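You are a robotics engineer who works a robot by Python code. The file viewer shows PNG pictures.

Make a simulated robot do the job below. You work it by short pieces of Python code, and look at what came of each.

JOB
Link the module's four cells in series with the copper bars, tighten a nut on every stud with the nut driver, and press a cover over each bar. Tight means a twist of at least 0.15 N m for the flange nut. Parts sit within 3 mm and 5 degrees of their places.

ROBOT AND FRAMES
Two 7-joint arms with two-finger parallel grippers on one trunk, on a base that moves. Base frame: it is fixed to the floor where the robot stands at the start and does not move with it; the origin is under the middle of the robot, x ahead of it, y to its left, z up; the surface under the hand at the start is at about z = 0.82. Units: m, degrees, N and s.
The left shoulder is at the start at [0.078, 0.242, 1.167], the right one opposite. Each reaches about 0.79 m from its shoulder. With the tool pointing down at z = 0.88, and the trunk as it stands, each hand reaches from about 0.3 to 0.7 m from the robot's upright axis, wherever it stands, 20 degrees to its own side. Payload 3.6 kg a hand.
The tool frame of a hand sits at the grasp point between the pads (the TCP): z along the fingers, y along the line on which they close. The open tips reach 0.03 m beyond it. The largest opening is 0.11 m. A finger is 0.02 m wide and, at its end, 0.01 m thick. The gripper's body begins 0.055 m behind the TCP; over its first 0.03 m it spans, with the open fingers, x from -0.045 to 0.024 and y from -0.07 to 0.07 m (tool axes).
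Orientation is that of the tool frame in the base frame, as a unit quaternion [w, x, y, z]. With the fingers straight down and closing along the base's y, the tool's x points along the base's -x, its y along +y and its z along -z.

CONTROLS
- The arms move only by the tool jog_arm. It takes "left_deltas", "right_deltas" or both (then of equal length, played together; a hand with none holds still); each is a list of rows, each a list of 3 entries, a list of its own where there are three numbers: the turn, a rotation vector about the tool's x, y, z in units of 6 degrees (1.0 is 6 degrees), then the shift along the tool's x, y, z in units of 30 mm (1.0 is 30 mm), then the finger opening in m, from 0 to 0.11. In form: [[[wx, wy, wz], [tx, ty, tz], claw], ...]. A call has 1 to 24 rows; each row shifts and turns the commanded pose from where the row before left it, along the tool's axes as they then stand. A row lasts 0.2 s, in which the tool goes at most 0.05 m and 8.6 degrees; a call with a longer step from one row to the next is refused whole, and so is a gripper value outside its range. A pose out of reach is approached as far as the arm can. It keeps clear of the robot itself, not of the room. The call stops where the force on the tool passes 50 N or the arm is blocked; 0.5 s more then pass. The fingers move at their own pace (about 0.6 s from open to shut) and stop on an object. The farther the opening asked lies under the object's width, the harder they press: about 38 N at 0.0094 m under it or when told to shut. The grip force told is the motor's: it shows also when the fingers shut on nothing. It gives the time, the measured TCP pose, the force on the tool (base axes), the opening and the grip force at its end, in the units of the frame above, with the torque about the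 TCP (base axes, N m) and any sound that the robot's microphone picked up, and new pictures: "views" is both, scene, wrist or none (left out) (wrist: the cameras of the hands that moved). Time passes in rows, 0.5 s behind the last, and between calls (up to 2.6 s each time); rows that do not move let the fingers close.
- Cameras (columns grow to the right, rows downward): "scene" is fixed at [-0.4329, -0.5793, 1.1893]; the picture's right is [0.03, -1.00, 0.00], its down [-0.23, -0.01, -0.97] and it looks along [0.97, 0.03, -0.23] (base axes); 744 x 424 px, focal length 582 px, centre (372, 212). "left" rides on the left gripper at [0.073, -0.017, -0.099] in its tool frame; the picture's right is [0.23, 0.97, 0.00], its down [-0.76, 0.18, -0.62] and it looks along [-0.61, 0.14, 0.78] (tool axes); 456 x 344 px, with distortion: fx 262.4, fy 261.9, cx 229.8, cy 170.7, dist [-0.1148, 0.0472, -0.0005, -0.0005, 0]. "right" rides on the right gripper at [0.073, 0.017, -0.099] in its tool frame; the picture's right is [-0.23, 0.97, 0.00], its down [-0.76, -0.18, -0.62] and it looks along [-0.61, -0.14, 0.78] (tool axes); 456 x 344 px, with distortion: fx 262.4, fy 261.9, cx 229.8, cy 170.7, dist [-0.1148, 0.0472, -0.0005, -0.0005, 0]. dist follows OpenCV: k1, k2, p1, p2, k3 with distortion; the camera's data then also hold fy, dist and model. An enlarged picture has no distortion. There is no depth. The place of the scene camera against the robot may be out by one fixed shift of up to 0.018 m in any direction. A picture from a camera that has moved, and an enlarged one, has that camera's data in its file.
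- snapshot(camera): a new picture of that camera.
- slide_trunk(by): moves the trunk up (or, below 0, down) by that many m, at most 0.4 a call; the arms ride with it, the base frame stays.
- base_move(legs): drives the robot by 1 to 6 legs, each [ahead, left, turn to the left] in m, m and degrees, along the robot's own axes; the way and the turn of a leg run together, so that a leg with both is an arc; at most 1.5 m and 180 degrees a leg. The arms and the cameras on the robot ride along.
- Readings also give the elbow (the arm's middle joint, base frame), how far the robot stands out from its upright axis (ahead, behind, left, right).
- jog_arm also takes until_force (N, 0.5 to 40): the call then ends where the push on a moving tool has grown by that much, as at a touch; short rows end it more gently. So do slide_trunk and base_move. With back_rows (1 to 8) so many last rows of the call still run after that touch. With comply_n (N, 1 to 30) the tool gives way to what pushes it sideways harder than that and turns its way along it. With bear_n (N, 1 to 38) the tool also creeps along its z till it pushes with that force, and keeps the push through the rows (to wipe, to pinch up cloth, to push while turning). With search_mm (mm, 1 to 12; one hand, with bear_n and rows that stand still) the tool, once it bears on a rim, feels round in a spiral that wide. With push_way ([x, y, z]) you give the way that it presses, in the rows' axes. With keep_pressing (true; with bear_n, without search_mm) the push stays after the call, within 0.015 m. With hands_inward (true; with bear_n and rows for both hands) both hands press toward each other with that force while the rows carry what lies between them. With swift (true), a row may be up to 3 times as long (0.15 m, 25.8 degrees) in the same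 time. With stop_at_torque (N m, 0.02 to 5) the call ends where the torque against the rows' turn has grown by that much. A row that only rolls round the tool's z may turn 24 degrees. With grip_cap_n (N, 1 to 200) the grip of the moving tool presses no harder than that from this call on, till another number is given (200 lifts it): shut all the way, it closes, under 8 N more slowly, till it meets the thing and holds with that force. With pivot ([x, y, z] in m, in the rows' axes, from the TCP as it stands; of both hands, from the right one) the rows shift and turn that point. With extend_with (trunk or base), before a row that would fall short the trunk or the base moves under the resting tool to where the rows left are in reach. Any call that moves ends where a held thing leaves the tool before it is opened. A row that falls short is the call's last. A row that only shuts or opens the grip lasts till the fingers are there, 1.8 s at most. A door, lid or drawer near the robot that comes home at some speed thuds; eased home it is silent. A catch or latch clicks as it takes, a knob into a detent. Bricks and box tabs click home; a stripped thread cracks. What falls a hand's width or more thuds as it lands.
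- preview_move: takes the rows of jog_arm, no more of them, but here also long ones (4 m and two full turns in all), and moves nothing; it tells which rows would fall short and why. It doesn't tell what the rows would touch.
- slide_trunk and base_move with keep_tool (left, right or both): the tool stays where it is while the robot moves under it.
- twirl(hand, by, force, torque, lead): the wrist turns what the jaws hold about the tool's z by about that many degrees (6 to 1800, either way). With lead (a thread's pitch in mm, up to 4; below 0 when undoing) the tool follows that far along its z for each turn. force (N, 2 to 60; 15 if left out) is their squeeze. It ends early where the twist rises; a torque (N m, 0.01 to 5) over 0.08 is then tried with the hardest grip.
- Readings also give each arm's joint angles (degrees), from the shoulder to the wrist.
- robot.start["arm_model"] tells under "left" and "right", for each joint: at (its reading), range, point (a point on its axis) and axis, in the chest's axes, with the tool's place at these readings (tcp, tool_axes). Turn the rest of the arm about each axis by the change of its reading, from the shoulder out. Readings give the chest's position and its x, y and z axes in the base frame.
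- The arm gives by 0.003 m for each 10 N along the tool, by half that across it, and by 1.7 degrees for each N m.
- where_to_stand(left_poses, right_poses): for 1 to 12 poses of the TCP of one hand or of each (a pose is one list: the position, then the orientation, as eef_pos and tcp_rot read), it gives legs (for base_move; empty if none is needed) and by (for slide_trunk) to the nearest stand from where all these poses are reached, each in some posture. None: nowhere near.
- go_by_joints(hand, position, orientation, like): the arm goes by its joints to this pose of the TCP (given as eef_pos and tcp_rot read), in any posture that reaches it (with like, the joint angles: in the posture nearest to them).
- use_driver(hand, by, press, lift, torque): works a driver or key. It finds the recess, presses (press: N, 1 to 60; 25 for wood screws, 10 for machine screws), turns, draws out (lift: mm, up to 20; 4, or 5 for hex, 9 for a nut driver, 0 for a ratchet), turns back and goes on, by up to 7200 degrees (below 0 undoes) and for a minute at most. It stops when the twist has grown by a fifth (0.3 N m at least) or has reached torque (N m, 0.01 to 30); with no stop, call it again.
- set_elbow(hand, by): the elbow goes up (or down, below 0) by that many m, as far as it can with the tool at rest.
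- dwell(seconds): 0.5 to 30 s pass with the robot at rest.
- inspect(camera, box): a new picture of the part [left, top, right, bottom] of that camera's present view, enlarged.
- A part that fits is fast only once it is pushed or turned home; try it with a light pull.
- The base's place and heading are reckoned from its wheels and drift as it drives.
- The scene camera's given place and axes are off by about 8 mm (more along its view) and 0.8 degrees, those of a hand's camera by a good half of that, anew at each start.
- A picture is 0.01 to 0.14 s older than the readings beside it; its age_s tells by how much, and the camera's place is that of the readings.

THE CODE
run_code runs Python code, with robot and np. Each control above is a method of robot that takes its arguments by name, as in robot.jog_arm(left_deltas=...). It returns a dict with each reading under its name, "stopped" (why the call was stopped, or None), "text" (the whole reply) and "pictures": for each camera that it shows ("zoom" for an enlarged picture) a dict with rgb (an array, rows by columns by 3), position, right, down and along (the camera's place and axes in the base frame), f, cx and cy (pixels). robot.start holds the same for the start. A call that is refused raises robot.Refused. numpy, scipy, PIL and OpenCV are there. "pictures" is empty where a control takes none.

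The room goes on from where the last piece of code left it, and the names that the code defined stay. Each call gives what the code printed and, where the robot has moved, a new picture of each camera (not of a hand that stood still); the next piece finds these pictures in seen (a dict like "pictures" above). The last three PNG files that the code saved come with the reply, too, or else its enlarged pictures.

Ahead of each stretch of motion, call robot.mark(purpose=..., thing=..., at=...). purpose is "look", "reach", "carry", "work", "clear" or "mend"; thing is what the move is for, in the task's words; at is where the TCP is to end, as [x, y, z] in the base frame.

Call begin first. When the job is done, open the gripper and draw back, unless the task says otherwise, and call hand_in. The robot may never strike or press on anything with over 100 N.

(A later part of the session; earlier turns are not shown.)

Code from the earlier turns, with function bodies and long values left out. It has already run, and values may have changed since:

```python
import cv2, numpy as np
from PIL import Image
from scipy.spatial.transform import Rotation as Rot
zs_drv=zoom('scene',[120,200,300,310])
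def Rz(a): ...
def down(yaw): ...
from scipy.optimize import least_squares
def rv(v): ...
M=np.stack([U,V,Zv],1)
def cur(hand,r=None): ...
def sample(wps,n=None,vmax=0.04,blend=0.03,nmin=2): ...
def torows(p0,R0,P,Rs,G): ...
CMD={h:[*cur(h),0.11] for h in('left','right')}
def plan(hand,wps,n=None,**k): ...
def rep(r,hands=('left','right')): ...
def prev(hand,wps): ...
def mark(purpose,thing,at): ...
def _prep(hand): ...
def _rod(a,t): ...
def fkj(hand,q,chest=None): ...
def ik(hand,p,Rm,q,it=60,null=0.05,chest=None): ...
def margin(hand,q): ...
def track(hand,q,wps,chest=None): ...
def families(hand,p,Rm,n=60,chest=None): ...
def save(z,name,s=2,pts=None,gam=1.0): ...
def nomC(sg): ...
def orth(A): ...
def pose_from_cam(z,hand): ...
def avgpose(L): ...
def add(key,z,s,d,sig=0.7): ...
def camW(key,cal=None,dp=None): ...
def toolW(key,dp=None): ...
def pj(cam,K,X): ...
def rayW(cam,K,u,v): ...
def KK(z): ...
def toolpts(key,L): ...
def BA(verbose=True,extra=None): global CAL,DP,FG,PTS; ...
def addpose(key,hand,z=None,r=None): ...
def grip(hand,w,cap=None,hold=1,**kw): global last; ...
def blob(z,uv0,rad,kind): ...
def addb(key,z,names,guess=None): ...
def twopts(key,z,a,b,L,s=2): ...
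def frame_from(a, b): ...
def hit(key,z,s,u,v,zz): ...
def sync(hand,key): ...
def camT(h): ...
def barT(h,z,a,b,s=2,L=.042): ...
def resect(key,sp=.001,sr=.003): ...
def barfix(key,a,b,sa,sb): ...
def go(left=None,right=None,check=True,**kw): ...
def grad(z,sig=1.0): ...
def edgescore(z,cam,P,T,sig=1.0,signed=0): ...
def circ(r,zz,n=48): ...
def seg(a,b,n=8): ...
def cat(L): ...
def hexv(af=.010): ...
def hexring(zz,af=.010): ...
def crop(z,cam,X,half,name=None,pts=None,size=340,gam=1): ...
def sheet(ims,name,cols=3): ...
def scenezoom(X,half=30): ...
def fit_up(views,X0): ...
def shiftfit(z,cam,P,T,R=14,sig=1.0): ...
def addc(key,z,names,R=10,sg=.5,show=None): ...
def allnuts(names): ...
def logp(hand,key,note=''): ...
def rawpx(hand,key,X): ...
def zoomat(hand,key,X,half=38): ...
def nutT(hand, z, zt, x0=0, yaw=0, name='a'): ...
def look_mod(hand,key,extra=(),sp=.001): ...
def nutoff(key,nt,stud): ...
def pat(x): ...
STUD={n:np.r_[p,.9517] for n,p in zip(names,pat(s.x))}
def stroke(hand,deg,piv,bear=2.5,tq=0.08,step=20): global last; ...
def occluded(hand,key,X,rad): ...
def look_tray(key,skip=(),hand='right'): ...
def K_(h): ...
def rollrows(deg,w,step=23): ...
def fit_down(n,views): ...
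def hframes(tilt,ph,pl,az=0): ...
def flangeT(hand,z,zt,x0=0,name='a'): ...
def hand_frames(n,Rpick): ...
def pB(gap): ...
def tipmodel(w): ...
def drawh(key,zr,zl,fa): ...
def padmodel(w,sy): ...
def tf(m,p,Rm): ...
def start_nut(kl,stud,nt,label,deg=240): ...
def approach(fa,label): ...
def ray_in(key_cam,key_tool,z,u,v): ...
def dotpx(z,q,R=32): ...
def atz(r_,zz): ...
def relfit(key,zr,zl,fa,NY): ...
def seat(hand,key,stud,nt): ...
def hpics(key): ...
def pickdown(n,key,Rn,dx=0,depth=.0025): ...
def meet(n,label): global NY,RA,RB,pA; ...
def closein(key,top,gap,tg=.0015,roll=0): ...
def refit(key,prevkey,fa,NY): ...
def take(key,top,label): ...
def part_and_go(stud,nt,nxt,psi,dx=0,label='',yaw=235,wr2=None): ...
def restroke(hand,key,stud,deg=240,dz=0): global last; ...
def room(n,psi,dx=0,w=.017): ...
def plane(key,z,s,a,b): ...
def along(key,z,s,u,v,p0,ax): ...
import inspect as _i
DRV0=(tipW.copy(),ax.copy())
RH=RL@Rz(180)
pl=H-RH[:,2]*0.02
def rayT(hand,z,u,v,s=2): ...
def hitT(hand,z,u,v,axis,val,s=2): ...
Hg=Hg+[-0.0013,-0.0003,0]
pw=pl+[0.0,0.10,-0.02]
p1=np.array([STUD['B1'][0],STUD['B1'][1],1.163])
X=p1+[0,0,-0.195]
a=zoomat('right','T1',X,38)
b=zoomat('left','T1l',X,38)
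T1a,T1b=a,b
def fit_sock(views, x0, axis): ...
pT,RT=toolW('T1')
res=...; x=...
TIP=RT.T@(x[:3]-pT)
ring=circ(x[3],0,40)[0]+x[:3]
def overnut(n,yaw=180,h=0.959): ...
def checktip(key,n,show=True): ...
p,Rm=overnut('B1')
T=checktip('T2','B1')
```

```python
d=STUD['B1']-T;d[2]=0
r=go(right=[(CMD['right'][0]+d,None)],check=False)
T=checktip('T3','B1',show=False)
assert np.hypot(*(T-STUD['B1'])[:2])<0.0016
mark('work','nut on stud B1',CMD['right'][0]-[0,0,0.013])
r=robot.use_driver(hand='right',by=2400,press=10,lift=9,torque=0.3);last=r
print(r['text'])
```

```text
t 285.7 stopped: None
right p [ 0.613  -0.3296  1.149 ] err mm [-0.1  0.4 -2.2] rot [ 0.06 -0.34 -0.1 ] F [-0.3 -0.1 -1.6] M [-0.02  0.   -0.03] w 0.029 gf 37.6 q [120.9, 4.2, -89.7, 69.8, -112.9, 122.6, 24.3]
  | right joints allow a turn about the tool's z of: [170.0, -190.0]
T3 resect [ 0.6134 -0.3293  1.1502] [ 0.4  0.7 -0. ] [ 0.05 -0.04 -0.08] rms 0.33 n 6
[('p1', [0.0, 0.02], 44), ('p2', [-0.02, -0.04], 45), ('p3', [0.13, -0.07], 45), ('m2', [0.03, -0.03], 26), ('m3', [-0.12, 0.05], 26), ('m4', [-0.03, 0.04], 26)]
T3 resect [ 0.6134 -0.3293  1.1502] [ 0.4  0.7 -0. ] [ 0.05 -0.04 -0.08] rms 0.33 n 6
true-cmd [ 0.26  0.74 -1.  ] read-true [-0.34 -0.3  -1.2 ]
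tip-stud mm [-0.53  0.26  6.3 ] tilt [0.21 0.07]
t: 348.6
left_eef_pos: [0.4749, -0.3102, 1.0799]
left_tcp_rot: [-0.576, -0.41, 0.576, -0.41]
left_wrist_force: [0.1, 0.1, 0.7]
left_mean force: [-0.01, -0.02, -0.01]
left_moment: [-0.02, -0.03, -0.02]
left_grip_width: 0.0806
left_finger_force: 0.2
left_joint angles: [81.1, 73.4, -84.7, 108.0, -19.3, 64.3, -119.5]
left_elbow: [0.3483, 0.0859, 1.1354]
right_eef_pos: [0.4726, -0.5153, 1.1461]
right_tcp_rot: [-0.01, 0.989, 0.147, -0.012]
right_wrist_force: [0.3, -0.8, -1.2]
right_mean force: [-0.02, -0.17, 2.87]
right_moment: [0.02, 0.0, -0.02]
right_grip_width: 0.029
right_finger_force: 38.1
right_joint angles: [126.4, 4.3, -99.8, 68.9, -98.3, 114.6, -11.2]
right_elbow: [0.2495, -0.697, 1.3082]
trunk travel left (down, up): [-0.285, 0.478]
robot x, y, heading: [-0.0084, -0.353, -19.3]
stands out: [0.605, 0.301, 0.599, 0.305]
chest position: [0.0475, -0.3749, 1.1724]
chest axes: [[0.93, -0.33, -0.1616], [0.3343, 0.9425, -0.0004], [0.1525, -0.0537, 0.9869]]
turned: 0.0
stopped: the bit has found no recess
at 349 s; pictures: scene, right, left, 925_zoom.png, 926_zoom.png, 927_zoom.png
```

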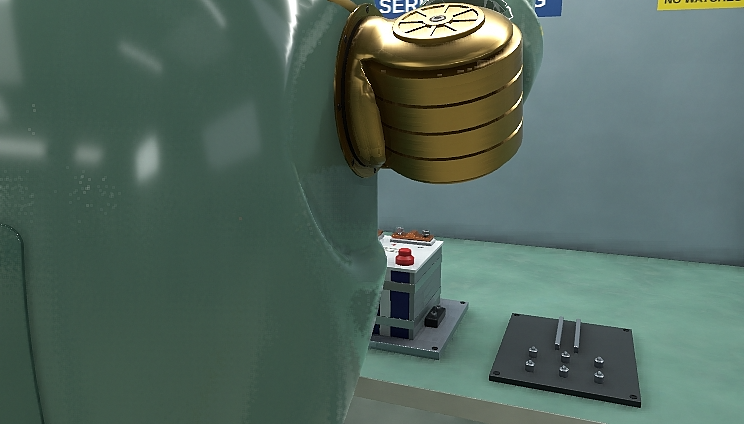

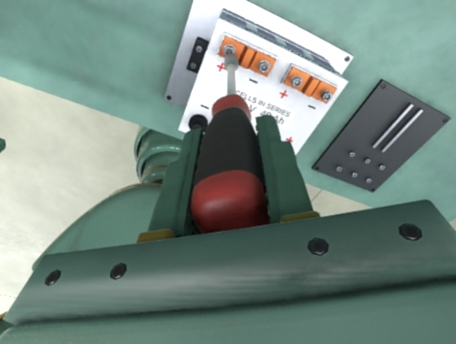

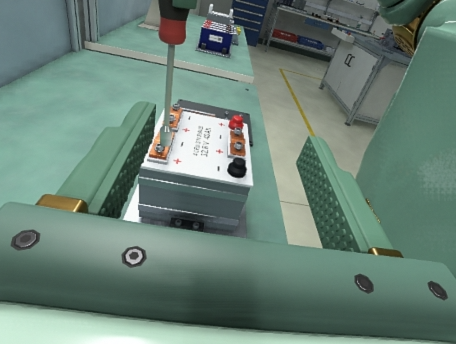

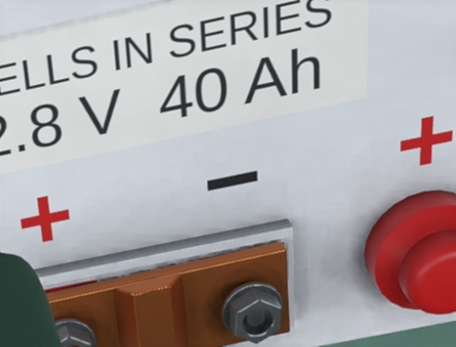

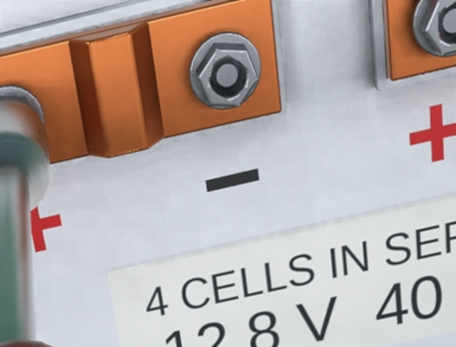

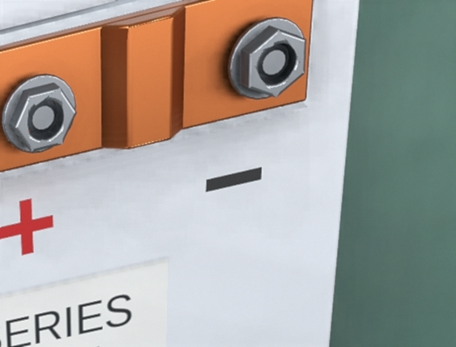

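```python
CMD['right']=[*cur('right'),0.0]
rep(last,['right'])
T=checktip('T4','B1')
a=zoomat('right','T4',T,38);b=zoomat('left','T1l',T,38);T4a,T4b=a,b
```

```text
t 348.6 stopped: the bit has found no recess
right p [ 0.614  -0.3344  1.1461] err mm [0. 0. 0.] rot [0. 0. 0.] F [ 0.5 -0.7 -1.2] M [ 0.02  0.01 -0.02] w 0.029 gf 38.1 q [126.4, 4.3, -99.8, 68.9, -98.3, 114.6, -11.2]
  | turned: 0.0
  | stopped: the bit has found no recess
T4 resect [ 0.6142 -0.3353  1.1465] [ 0.5 -0.4  0.4] [-0.04 -0.04  0.03] rms 0.33 n 4
[('p3', [0.11, 0.02], 45), ('m1', [0.08, -0.06], 26), ('m3', [-0.1, 0.05], 26), ('m4', [-0.07, 0.01], 26)]
T4 resect [ 0.6142 -0.3353  1.1465] [ 0.5 -0.4  0.4] [-0.04 -0.04  0.03] rms 0.33 n 4
true-cmd [ 0.2  -0.86  0.42] read-true [-0.2   0.86 -0.42]
tip-stud mm [-6.25 -5.07  2.72] tilt [-1.72  0.33]
at 349 s; pictures: a.png, b.png
```

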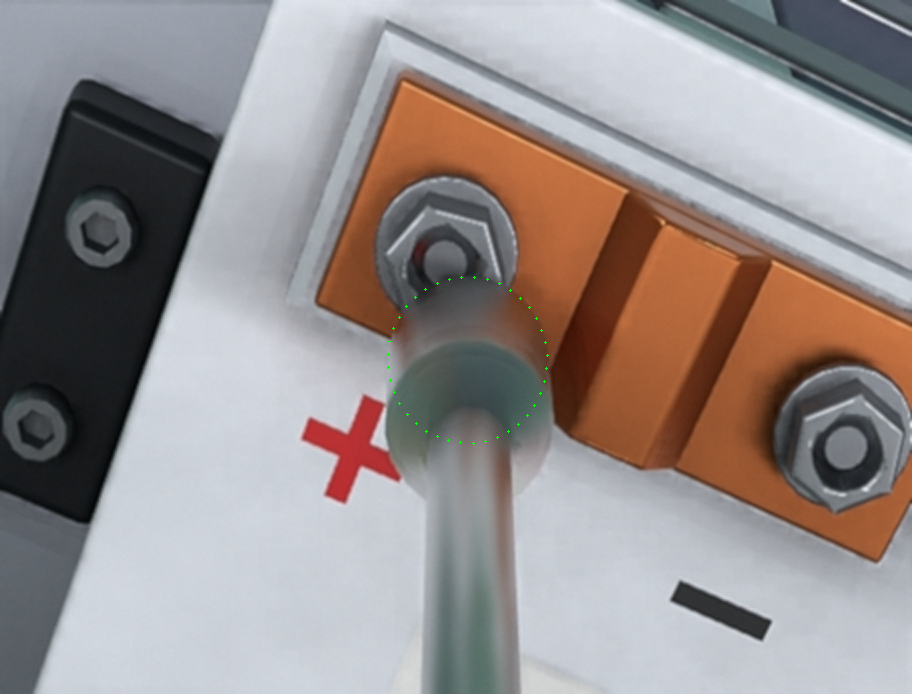

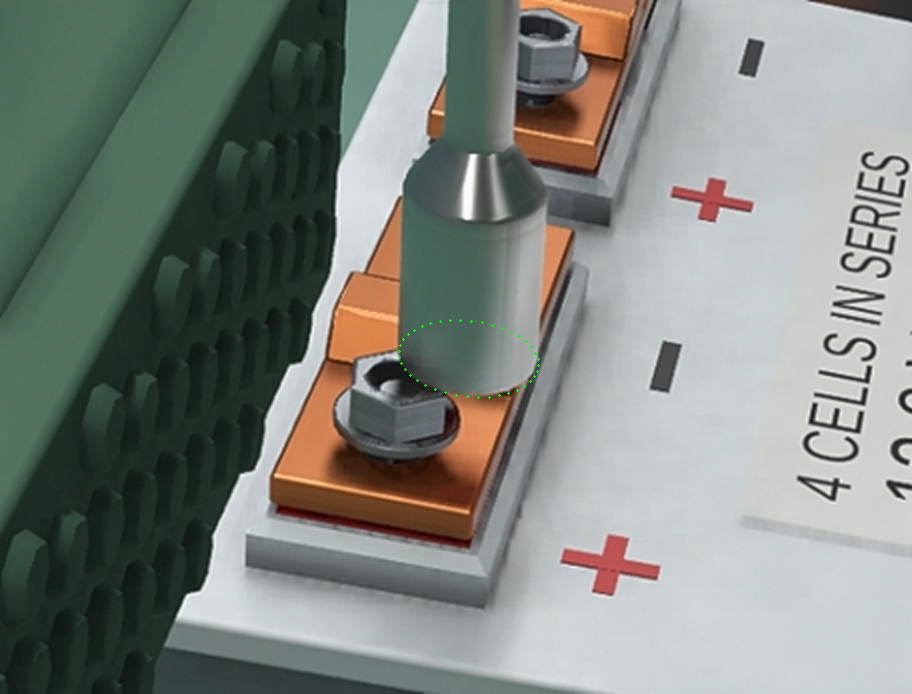

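```python
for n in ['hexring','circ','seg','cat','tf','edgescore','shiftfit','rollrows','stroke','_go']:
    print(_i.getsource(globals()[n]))
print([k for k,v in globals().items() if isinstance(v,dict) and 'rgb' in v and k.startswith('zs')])
q=pj(camW('scene'),KK(zs_drv),DRV0[0])[0];print(q,zs_drv['f'])
im=zs_drv['rgb'];x,y=int(q[0]),int(q[1]);save(im[max(0,y-40):y+40,max(0,x-50):x+50],'a',8)
```

```text
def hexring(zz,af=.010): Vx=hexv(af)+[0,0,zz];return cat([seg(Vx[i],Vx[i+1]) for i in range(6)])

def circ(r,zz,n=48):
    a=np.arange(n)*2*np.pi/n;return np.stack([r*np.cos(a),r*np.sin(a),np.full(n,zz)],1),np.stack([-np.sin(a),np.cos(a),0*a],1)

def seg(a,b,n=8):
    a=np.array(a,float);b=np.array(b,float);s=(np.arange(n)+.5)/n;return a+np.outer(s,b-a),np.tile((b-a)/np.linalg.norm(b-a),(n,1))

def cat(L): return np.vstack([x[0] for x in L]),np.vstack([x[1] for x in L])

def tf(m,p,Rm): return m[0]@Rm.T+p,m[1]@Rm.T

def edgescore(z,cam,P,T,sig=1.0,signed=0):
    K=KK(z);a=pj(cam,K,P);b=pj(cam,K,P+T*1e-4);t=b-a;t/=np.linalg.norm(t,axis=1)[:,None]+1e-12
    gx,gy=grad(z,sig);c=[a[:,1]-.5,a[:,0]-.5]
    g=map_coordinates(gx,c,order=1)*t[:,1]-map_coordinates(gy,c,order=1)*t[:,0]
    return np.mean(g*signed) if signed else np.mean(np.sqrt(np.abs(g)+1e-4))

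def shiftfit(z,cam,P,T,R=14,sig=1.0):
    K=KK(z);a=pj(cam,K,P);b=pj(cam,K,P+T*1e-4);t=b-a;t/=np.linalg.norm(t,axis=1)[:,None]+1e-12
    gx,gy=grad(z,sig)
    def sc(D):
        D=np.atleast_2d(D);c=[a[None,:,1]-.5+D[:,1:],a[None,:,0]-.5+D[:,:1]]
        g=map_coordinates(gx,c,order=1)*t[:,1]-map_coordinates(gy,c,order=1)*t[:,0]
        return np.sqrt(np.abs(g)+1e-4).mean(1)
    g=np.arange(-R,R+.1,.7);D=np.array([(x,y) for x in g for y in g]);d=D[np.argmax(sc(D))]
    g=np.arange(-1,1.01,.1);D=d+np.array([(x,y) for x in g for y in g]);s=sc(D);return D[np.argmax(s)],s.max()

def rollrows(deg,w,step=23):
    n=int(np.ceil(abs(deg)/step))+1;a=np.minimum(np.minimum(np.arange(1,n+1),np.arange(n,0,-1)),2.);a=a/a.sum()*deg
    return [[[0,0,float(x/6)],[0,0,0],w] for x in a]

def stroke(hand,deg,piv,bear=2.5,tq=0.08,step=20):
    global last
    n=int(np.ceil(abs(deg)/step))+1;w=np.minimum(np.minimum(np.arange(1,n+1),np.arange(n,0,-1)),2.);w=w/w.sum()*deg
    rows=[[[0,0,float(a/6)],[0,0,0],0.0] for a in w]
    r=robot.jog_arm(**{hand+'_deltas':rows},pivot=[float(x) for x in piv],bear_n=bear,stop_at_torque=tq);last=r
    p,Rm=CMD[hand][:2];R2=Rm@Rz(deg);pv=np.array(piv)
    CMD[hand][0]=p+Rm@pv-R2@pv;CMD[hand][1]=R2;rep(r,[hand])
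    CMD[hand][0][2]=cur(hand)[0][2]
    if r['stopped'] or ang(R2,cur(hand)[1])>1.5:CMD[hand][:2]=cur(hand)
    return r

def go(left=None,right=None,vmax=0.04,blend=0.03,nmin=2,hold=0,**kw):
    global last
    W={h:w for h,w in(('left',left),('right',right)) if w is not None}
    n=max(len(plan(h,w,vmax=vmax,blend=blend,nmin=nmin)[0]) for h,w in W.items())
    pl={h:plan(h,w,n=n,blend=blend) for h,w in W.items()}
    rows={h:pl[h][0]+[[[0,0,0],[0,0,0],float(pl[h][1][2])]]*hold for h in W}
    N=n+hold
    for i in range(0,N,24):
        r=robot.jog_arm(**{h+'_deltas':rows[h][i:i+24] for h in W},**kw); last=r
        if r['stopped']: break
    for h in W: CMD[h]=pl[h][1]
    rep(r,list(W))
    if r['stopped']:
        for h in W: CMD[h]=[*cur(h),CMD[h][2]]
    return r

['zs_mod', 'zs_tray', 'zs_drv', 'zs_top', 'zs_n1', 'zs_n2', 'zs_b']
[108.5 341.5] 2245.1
at 349 s; pictures: a.png
```

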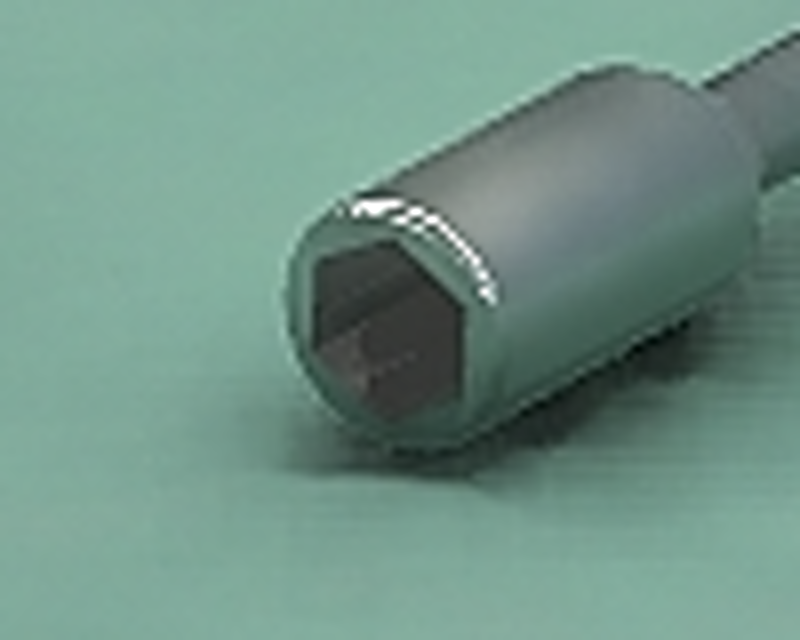

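```python
print(hexv(0.01)*1000)
def nutmodel():
    return cat([hexring(0.0,af=0.0098),circ(0.0034,0.0,24),circ(0.0068,-0.0052,36)])
def fitnut(views,n,zs=np.arange(0.948,0.9565,0.0002),show=None):
    m=nutmodel();best=[]
    for zt in zs:
        for a in np.arange(0,60,1.5):
            P,T_=tf(m,np.array([STUD[n][0],STUD[n][1],zt]),Rz(a))
            best.append((sum(edgescore(z,camW(k),P,T_,1.2) for k,z in views),zt,a))
    best.sort(reverse=True);s,zt,a=best[0]
    if show:
        P,T_=tf(m,np.array([STUD[n][0],STUD[n][1],zt]),Rz(a))
        ims=[]
        for k,z in views:
            q=pj(camW(k),KK(z),P);c=q.mean(0).astype(int);im=cv2.resize(np.ascontiguousarray(z['rgb']),None,fx=4,fy=4,interpolation=cv2.INTER_CUBIC)
            for u,v in q: cv2.circle(im,(int(u*4-.5),int(v*4-.5)),1,(0,255,0),-1)
            im=np.pad(im,((220,220),(220,220),(0,0)));ims.append(im[c[1]*4:c[1]*4+440,c[0]*4:c[0]*4+440])
        Image.fromarray(np.hstack(ims)).save(show+'.png')
    return round(zt,4),a,round(s,2)
print(fitnut([('T1',T1a),('T1l',T1b)],'B1',show='a'))
print(fitnut([('T4',T4a),('T1l',T4b)],'B1',show='b'))
```

```text
[[ 5.      2.8868  0.    ]
 [ 0.      5.7735  0.    ]
 [-5.      2.8868  0.    ]
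 [-5.     -2.8868  0.    ]
 [-0.     -5.7735  0.    ]
 [ 5.     -2.8868  0.    ]
 [ 5.      2.8868  0.    ]]
(np.float64(0.9536), np.float64(43.5), np.float64(1.48))
(np.float64(0.9534), np.float64(7.5), np.float64(1.31))
at 349 s; pictures: a.png, b.png
```

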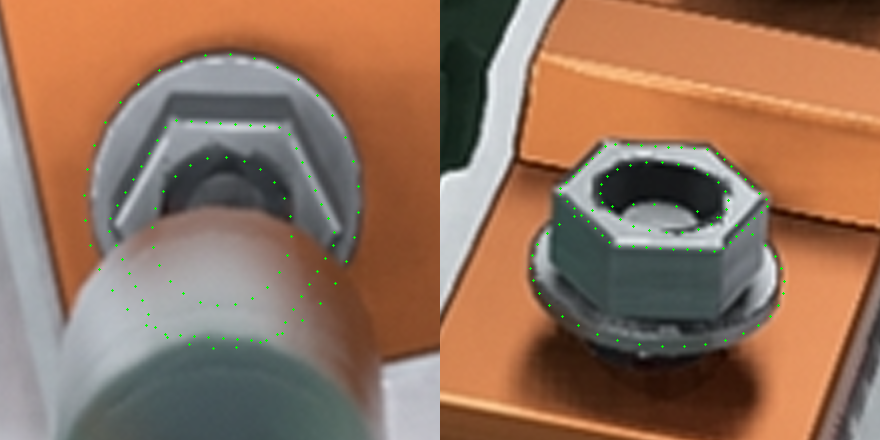

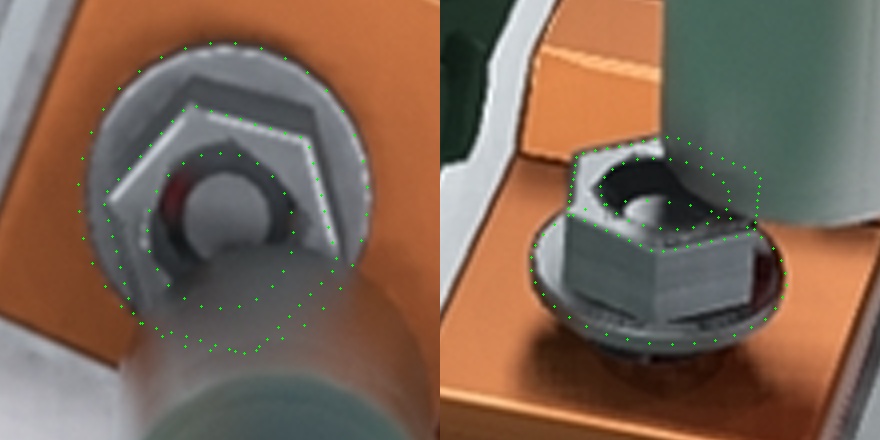

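```python
sync('right','T4')
def tippath(T0,R0,T1,R1,yawdelta,n):
    # interpolate about the tip, with a signed roll of any size
    E=R1@(Rz(yawdelta)@R0).T; e=Rot.from_matrix(E).as_rotvec();out=[]
    w=np.minimum(np.minimum(np.arange(1,n+1),np.arange(n,0,-1)),2.);s=np.cumsum(w)/w.sum()
    for k in s:
        Rm=rv(e*k)@Rz(yawdelta*k)@R0;out.append((T0+(T1-T0)*k-Rm@TIP,Rm))
    return out
def yawof(Rm): return (np.degrees(np.arctan2(Rm[1,0],Rm[0,0]))+180)%360
p0,R0=CMD['right'][:2];T0=p0+R0@TIP;print(yawof(R0),T0)
Ta=T0+[0,0,0.004];Tb=np.array([*STUD['B1'][:2],0.9575])
Y1=367.5
# first straighten while rising and centring, then a pure roll
Rs=down(yawof(R0))
path=[(Ta-R0@TIP,R0)]+tippath(Ta,R0,Tb,Rs,0,2)+tippath(Tb,Rs,Tb,down(Y1),Y1-yawof(R0),9)
rows=torows(p0,R0,[a for a,b in path],[b for a,b in path],[0]*len(path))
print(np.round([r_[0]+r_[1] for r_ in rows],3))
print(robot.preview_move(right_deltas=rows)['text'])
print(robot.preview_move(right_deltas=rows+rollrows(300,0,step=28))['text'])
```

```text
215.81963531607448 [ 0.608  -0.3341  0.9544]
[[ 0.     0.     0.    -0.003 -0.003 -0.133]
 [-0.106  0.1   -0.001  0.067 -0.079  0.013]
 [-0.106  0.1   -0.001  0.067 -0.079  0.015]
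 [ 0.     0.    -1.58   0.002 -0.002 -0.   ]
 [ 0.     0.    -3.16   0.003 -0.004  0.   ]
 [ 0.     0.    -3.16   0.003 -0.004  0.   ]
 [ 0.     0.    -3.16   0.003 -0.004  0.   ]
 [ 0.     0.    -3.16   0.003 -0.004  0.   ]
 [ 0.     0.    -3.16   0.003 -0.004  0.   ]
 [ 0.     0.    -3.16   0.003 -0.004  0.   ]
 [ 0.     0.    -3.16   0.003 -0.004  0.   ]
 [ 0.     0.    -1.58   0.002 -0.002  0.   ]]
every row is in reach
every row is in reach
at 349 s; pictures: scene
```

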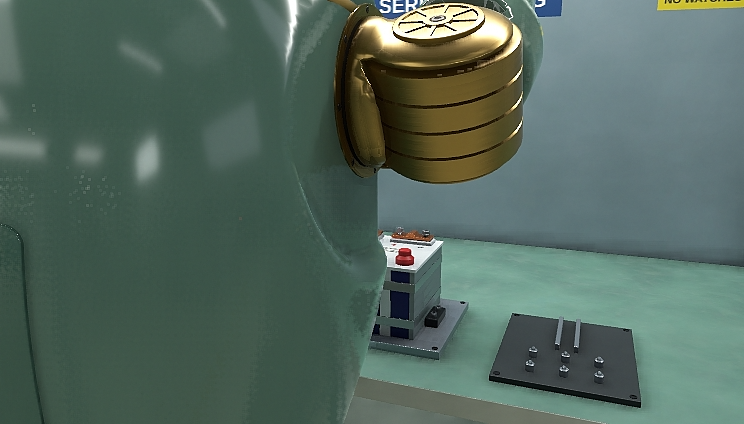

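```python
def tippose(): p,Rm=CMD['right'][:2];return p+Rm@TIP,Rm
def settip(T,Rm): CMD['right']=[T-Rm@TIP,Rm,0.0]
def runtip(rows,**kw):
    global last
    T,Rm=tippose()
    for w,t,g in rows:
        T=T+Rm@np.array(t)*0.03;Rm=Rm@rv(np.radians(np.array(w)*6))
    r=robot.jog_arm(right_deltas=rows,pivot=[float(x) for x in TIP],**kw);last=r
    settip(T,Rm);rep(r,['right'])
    if r['stopped']: CMD['right']=[*cur('right'),0.0]
    return r
def rowsto(L):
    T,Rm=tippose();return torows(T,Rm,[a for a,b in L],[b for a,b in L],[0]*len(L))
Rs=down(yawof(R0))
rows=rowsto([(Ta,R0),((Ta+Tb)/2,rv(Rot.from_matrix(Rs@R0.T).as_rotvec()/2)@R0),(Tb,Rs)])+rollrows(-(Y1-yawof(R0)),0.0,step=22)
print(np.round([r_[0]+r_[1] for r_ in rows],3))
mark('mend','nut on stud B1',Tb+[0,0,.192])
r=runtip(rows)
T=checktip('T5','B1');print(yawof(toolW('T5')[1]))
```

```text
[[ 0.     0.     0.    -0.003 -0.003 -0.133]
 [-0.106  0.1   -0.001  0.134 -0.007  0.013]
 [-0.106  0.1   -0.001  0.134 -0.007  0.014]
 [ 0.     0.    -1.806  0.     0.     0.   ]
 [ 0.     0.    -3.611  0.     0.     0.   ]
 [ 0.     0.    -3.611  0.     0.     0.   ]
 [ 0.     0.    -3.611  0.     0.     0.   ]
 [ 0.     0.    -3.611  0.     0.     0.   ]
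 [ 0.     0.    -3.611  0.     0.     0.   ]
 [ 0.     0.    -3.611  0.     0.     0.   ]
 [ 0.     0.    -1.806  0.     0.     0.   ]]
t 351.2 stopped: None
right p [ 0.6131 -0.33    1.1495] err mm [-0.9 -1.2 -0.2] rot [ 0.25 -0.06  0.04] F [-0.2 -0.1 -1.4] M [ 0.01 -0.02 -0.05] w 0.029 gf 38.6 q [129.5, 3.2, -103.6, 69.3, -93.4, 110.2, -161.1]
  | right joints allow a turn about the tool's z of: [360.0, -10.0]
T5 resect [ 0.6137 -0.3298  1.1501] [ 0.2 -0.3  0.3] [-0.04 -0.02 -0.  ] rms 0.26 n 4
[('p3', [0.06, -0.04], 46), ('p4', [0.03, -0.03], 45), ('m3', [-0.08, 0.06], 26), ('m4', [-0.01, 0.03], 27)]
T5 resect [ 0.6137 -0.3298  1.1501] [ 0.2 -0.3  0.3] [-0.04 -0.02 -0.  ] rms 0.26 n 4
true-cmd [-0.24 -1.01  0.35] read-true [-0.67 -0.22 -0.55]
tip-stud mm [-0.06 -0.76  6.15] tilt [0.05 0.07]
7.506154052515882
at 351 s; pictures: scene, right, left, a.png, b.png
```

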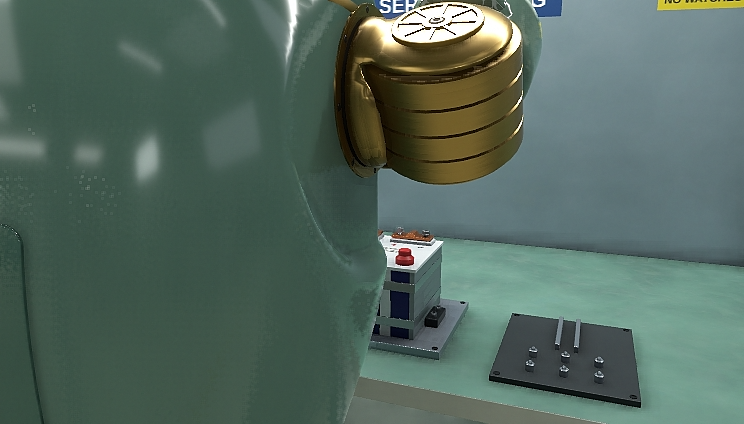

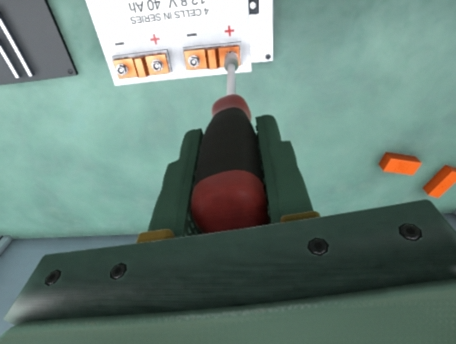

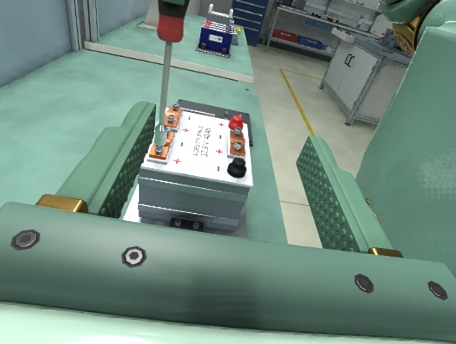

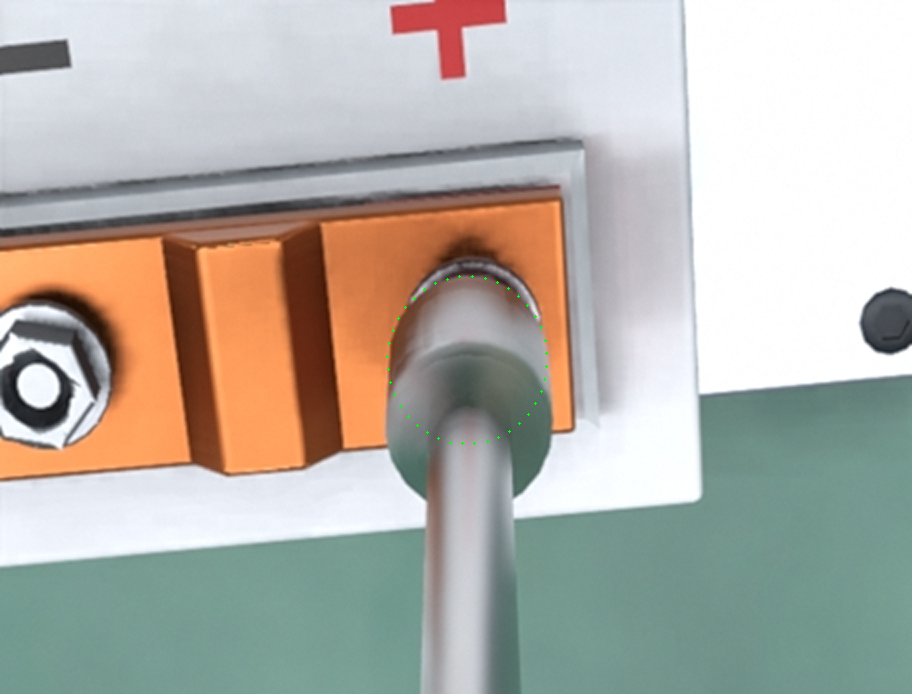

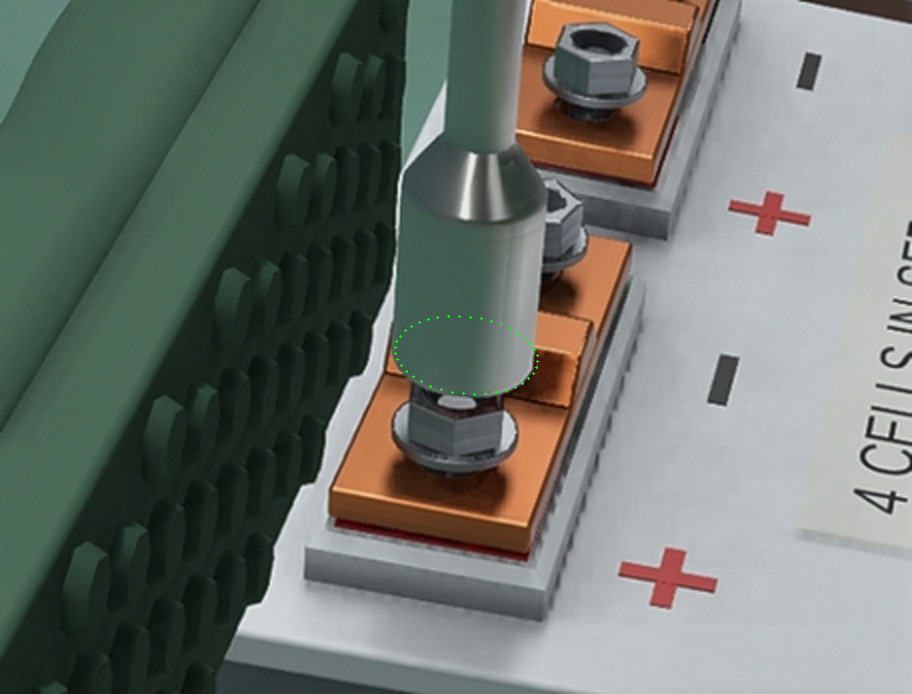

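```python
Tc,Rc=tippose();d=STUD['B1']-T;d[2]=0
L=[(Tc+d+[0,0,-0.002],Rc),(Tc+d+[0,0,-0.004],Rc),(Tc+d+[0,0,-0.006],Rc),(Tc+d+[0,0,-0.008],Rc),(Tc+d+[0,0,-0.009],Rc)]
mark('work','nut on stud B1',Tc+[0,0,.183])
r=runtip(rowsto(L),until_force=4)
T=checktip('T6','B1')
```

```text
t 352.7 stopped: stopped in row 5 (right hand): the force on the tool changed by as much as was asked; the commanded pose now lies on the row's line, as far along as the tool got
right p [ 0.6139 -0.3295  1.1452] err mm [-0.1 -1.5  4.5] rot [ 0.03 -0.11 -0.31] F [ 0.  -0.6 -1.7] M [0.02 0.04 0.01] w 0.029 gf 38.3 q [129.1, 3.1, -103.7, 69.6, -93.6, 109.7, -160.4]
  | right joints allow a turn about the tool's z of: [330.0, -10.0]
  | stopped in row 5 (right hand): the force on the tool changed by as much as was asked; the commanded pose now lies on the row's line, as far along as the tool got
T6 resect [ 0.6137 -0.3293  1.146 ] [0.2 0.5 0.7] [-0.01 -0.02  0.11] rms 0.35 n 4
[('p3', [0.01, -0.06], 46), ('p4', [0.09, -0.07], 45), ('m3', [-0.07, 0.03], 26), ('m4', [-0.04, 0.1], 27)]
T6 resect [ 0.6137 -0.3293  1.146 ] [0.2 0.5 0.7] [-0.01 -0.02  0.11] rms 0.35 n 4
true-cmd [-0.24  0.21  0.8 ] read-true [ 0.24 -0.21 -0.8 ]
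tip-stud mm [ 0.14 -0.44  2.09] tilt [0.13 0.02]
at 353 s; pictures: scene, right, a.png, b.png
```

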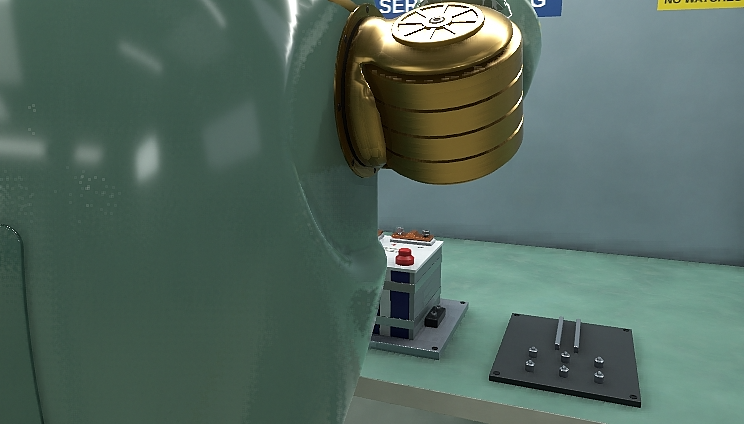

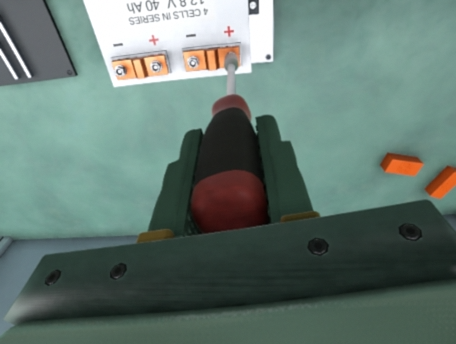

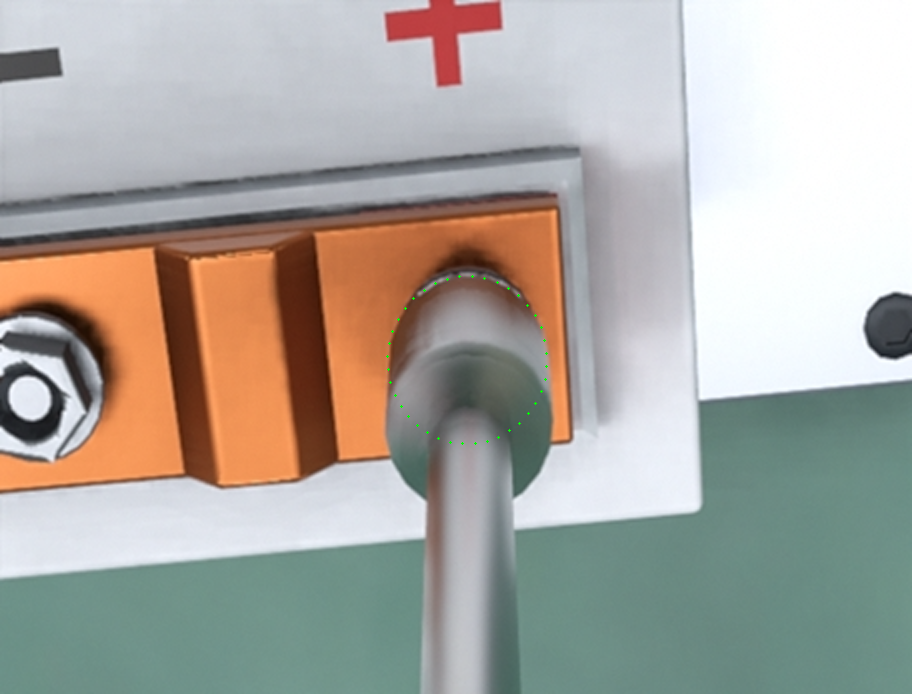

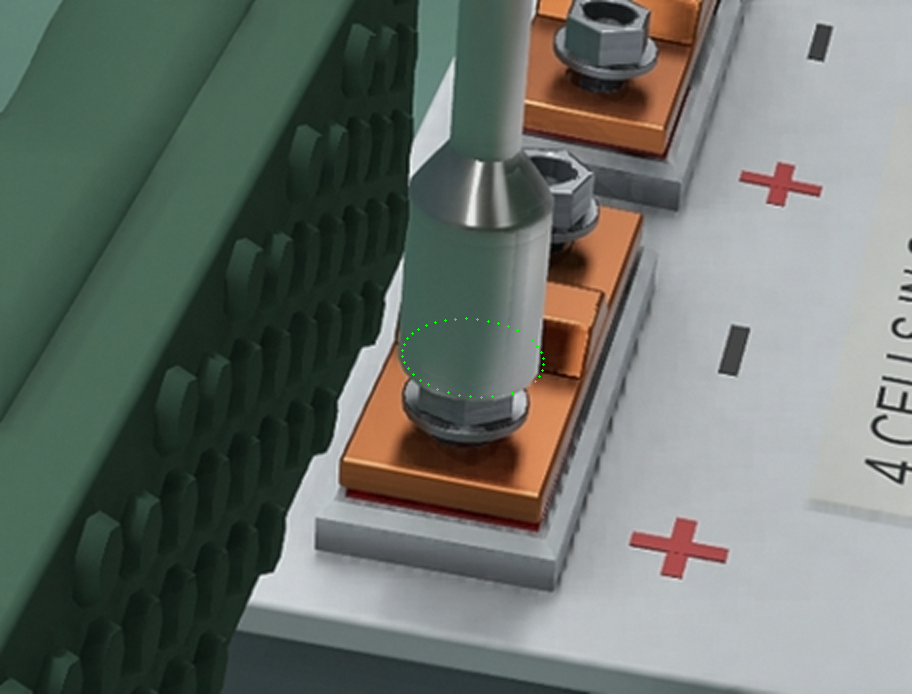

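```python
sync('right','T6')
rows=[[[0,0,a/6],[0,0,0],0.0] for a in [0,3,5,7,8,8,8,8,8,5]]
r=runtip(rows,bear_n=5,stop_at_torque=0.3)
T=checktip('T7','B1');print(yawof(toolW('T7')[1]))
```

```text
t 355.2 stopped: None
right p [ 0.6134 -0.3273  1.1399] err mm [-0.7  1.9 -6.1] rot [-0.15 -0.31 -0.  ] F [ 1.  -1.4  2.7] M [-0.19 -0.16  0.02] w 0.029 gf 37.6 q [128.3, 3.1, -103.1, 70.2, -94.9, 109.7, -99.6]
  | right joints allow a turn about the tool's z of: [270.0, -70.0]
T7 resect [ 0.6135 -0.3284  1.1423] [-0.   0.1 -1. ] [-0.    0.02  0.06] rms 0.35 n 8
[('p1', [-0.02, 0.15], 46), ('p2', [-0.02, -0.0], 45), ('p3', [0.1, -0.1], 46), ('p4', [0.13, 0.0], 46), ('m1', [-0.12, 0.0], 26), ('m2', [0.02, 0.02], 26), ('m3', [-0.04, -0.02], 26), ('m4', [-0.01, -0.06], 26)]
T7 resect [ 0.6135 -0.3284  1.1423] [-0.   0.1 -1. ] [-0.    0.02  0.06] rms 0.35 n 8
true-cmd [-0.56  0.77 -3.73] read-true [-0.14  1.11 -2.36]
tip-stud mm [ 0.08 -0.11 -1.64] tilt [ 0.27 -0.11]
307.34354554873477
at 355 s; pictures: scene, right, left, a.png, b.png
```

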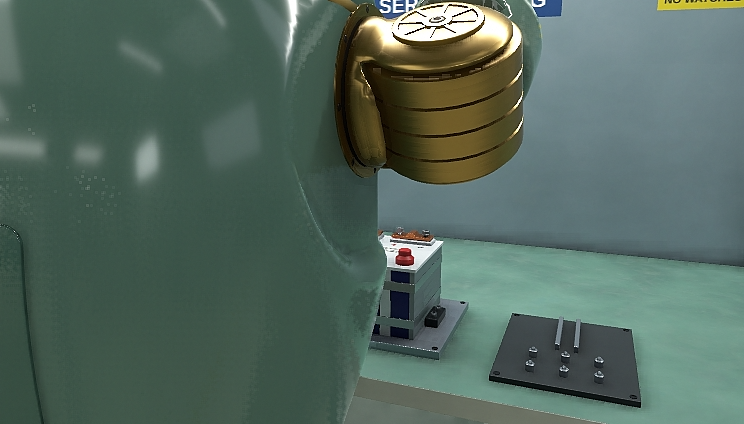

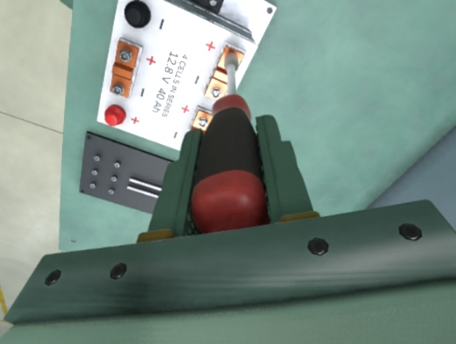

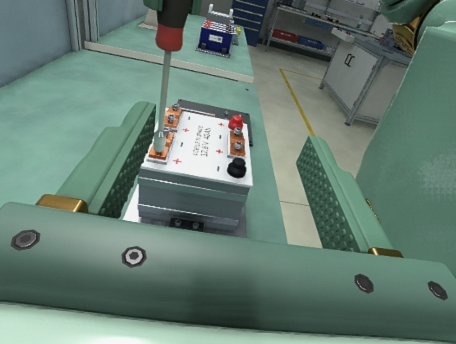

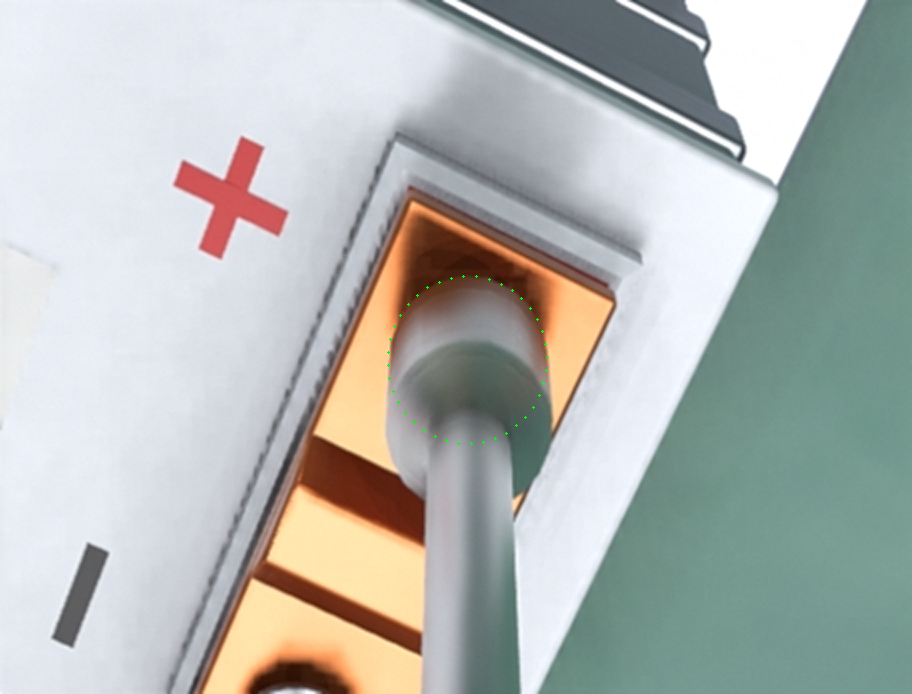

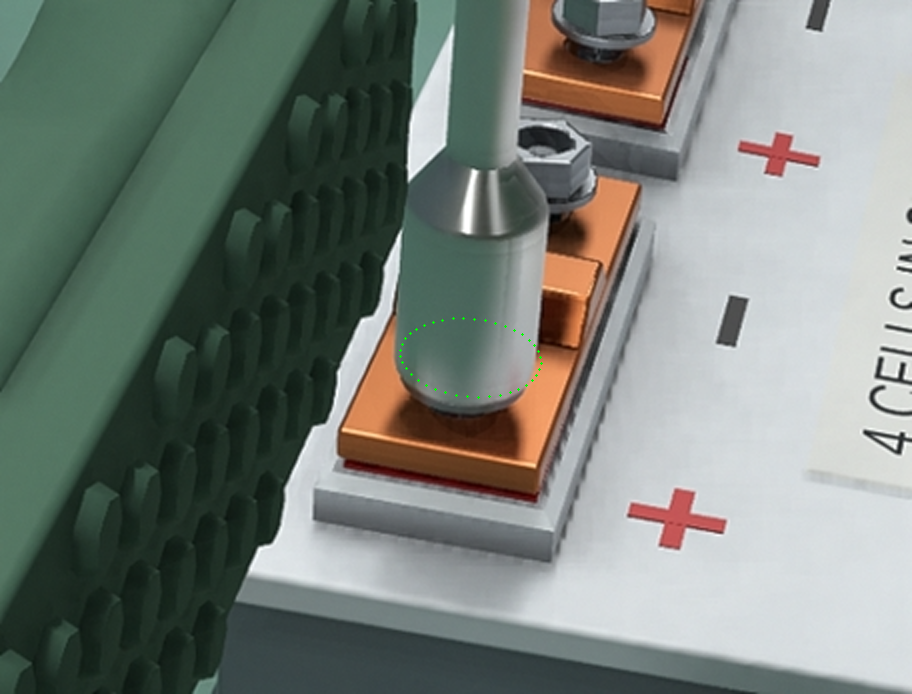

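```python
def lat(r=None):
    r=r or last;m=M.T@np.array(r['right_moment']);return np.array([-m[1],m[0]])/0.192   # force of the nut on the tip (u,v)
print(lat())
r=runtip(rollrows(260,0.0,step=22),bear_n=4,stop_at_torque=0.3)
T=checktip('T8','B1');print(yawof(toolW('T8')[1]),lat())
```

```text
[ 0.8315 -0.9815]
t 358.3 stopped: None
right p [ 0.6131 -0.3283  1.1399] err mm [-0.5  1.3 -6.1] rot [ 0.07 -0.22  0.09] F [ 0.6 -1.7  3.2] M [-0.17 -0.13  0.  ] w 0.029 gf 37.6 q [123.8, 4.2, -95.9, 70.7, -104.4, 115.6, 159.6]
  | right joints allow a turn about the tool's z of: [10.0, -330.0]
T8 resect [ 0.6131 -0.3297  1.1429] [ 0.2 -0.4 -0.5] [-0.05 -0.02  0.07] rms 0.54 n 2
[('p4', [0.08, 0.12], 46), ('m3', [-0.07, -0.08], 26)]
T8 resect [ 0.6131 -0.3297  1.1429] [ 0.2 -0.4 -0.5] [-0.05 -0.02  0.07] rms 0.54 n 2
true-cmd [-0.5  -0.09 -3.12] read-true [-0.    1.35 -2.98]
tip-stud mm [ 0.1  -0.58 -1.02] tilt [0.26 0.01]
47.422769713697846 [ 0.6823 -0.8674]
at 358 s; pictures: scene, right, a.png, b.png
```

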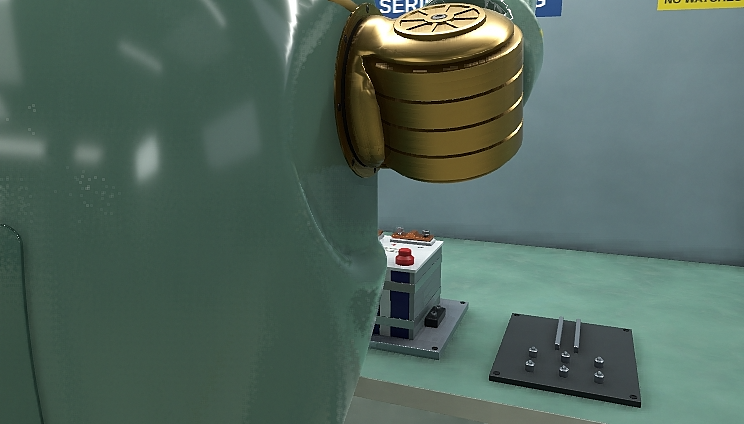

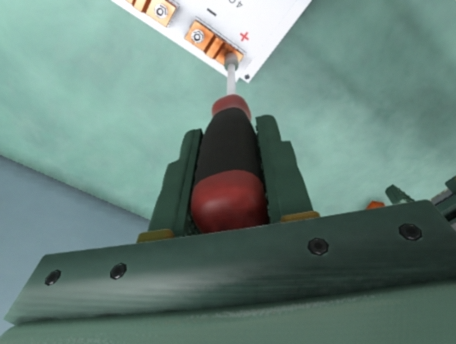

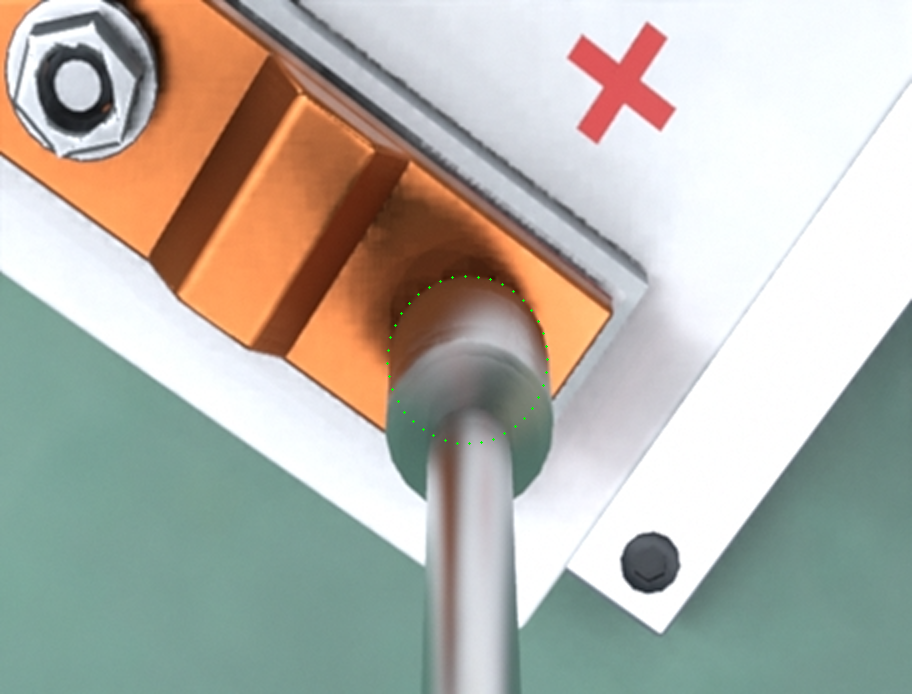

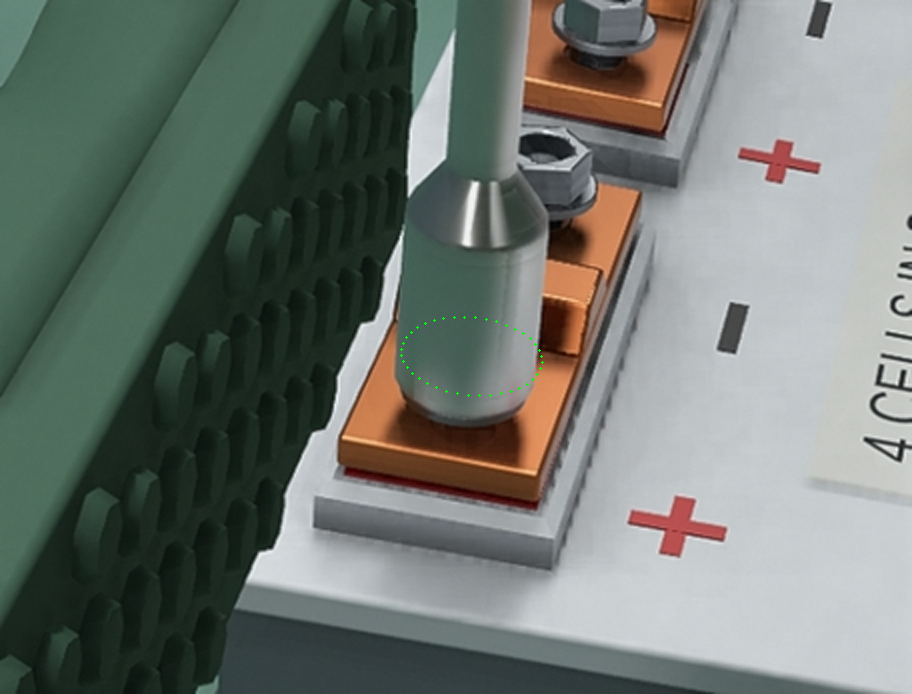

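```python
def back(deg,lift=0.007,corr=None,drop=0.0):
    T,Rm=tippose();c=np.r_[lat()*0.00115 if corr is None else corr,0]
    rows=rowsto([(T+c*.5+[0,0,lift*.5],Rm),(T+c+[0,0,lift],Rm)])+rollrows(-deg,0.0,step=23.5)
    if drop: rows+= [[[0,0,0],[0,0,drop/0.03],0.0]]
    return runtip(rows)
Tn,Rn=tippose();settip(np.array([*STUD['B1'][:2],0.9482]),Rn)
r=back(303,lift=0.0075)
T=checktip('T9','B1');print(yawof(toolW('T9')[1]),lat())
a=zoomat('right','T9',T,38);b=zoomat('left','T1l',T,38)
print(fitnut([('T1l',b)],'B1',show='c'))
```

```text
t 361.9 stopped: None
right p [ 0.6146 -0.329   1.1467] err mm [ 0.2  0.8 -1.2] rot [-0.25  0.11  0.11] F [-0.6  0.4 -0.8] M [ 0.02  0.02 -0.06] w 0.029 gf 37.9 q [129.9, 2.6, -104.8, 69.0, -92.4, 109.4, -143.9]
  | right joints allow a turn about the tool's z of: [320.0, -20.0]
T9 resect [ 0.6143 -0.3288  1.148 ] [-0.   0.6  0.6] [-0.01  0.05  0.12] rms 0.3 n 6
[('p1', [0.0, 0.12], 46), ('p3', [0.04, -0.1], 46), ('p4', [0.06, -0.06], 45), ('m2', [-0.02, -0.0], 26), ('m3', [-0.07, 0.0], 26), ('m4', [-0.01, 0.03], 26)]
T9 resect [ 0.6143 -0.3288  1.148 ] [-0.   0.6  0.6] [-0.01  0.05  0.12] rms 0.3 n 6
true-cmd [-0.11  1.    0.08] read-true [ 0.28 -0.2  -1.29]
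tip-stud mm [ 0.46 -0.47  4.09] tilt [ 0.06 -0.12]
350.45039152310574 [-0.083   0.0817]
(np.float64(0.948), np.float64(55.5), np.float64(0.52))
at 362 s; pictures: scene, right, left, a.png, b.png, c.png
```

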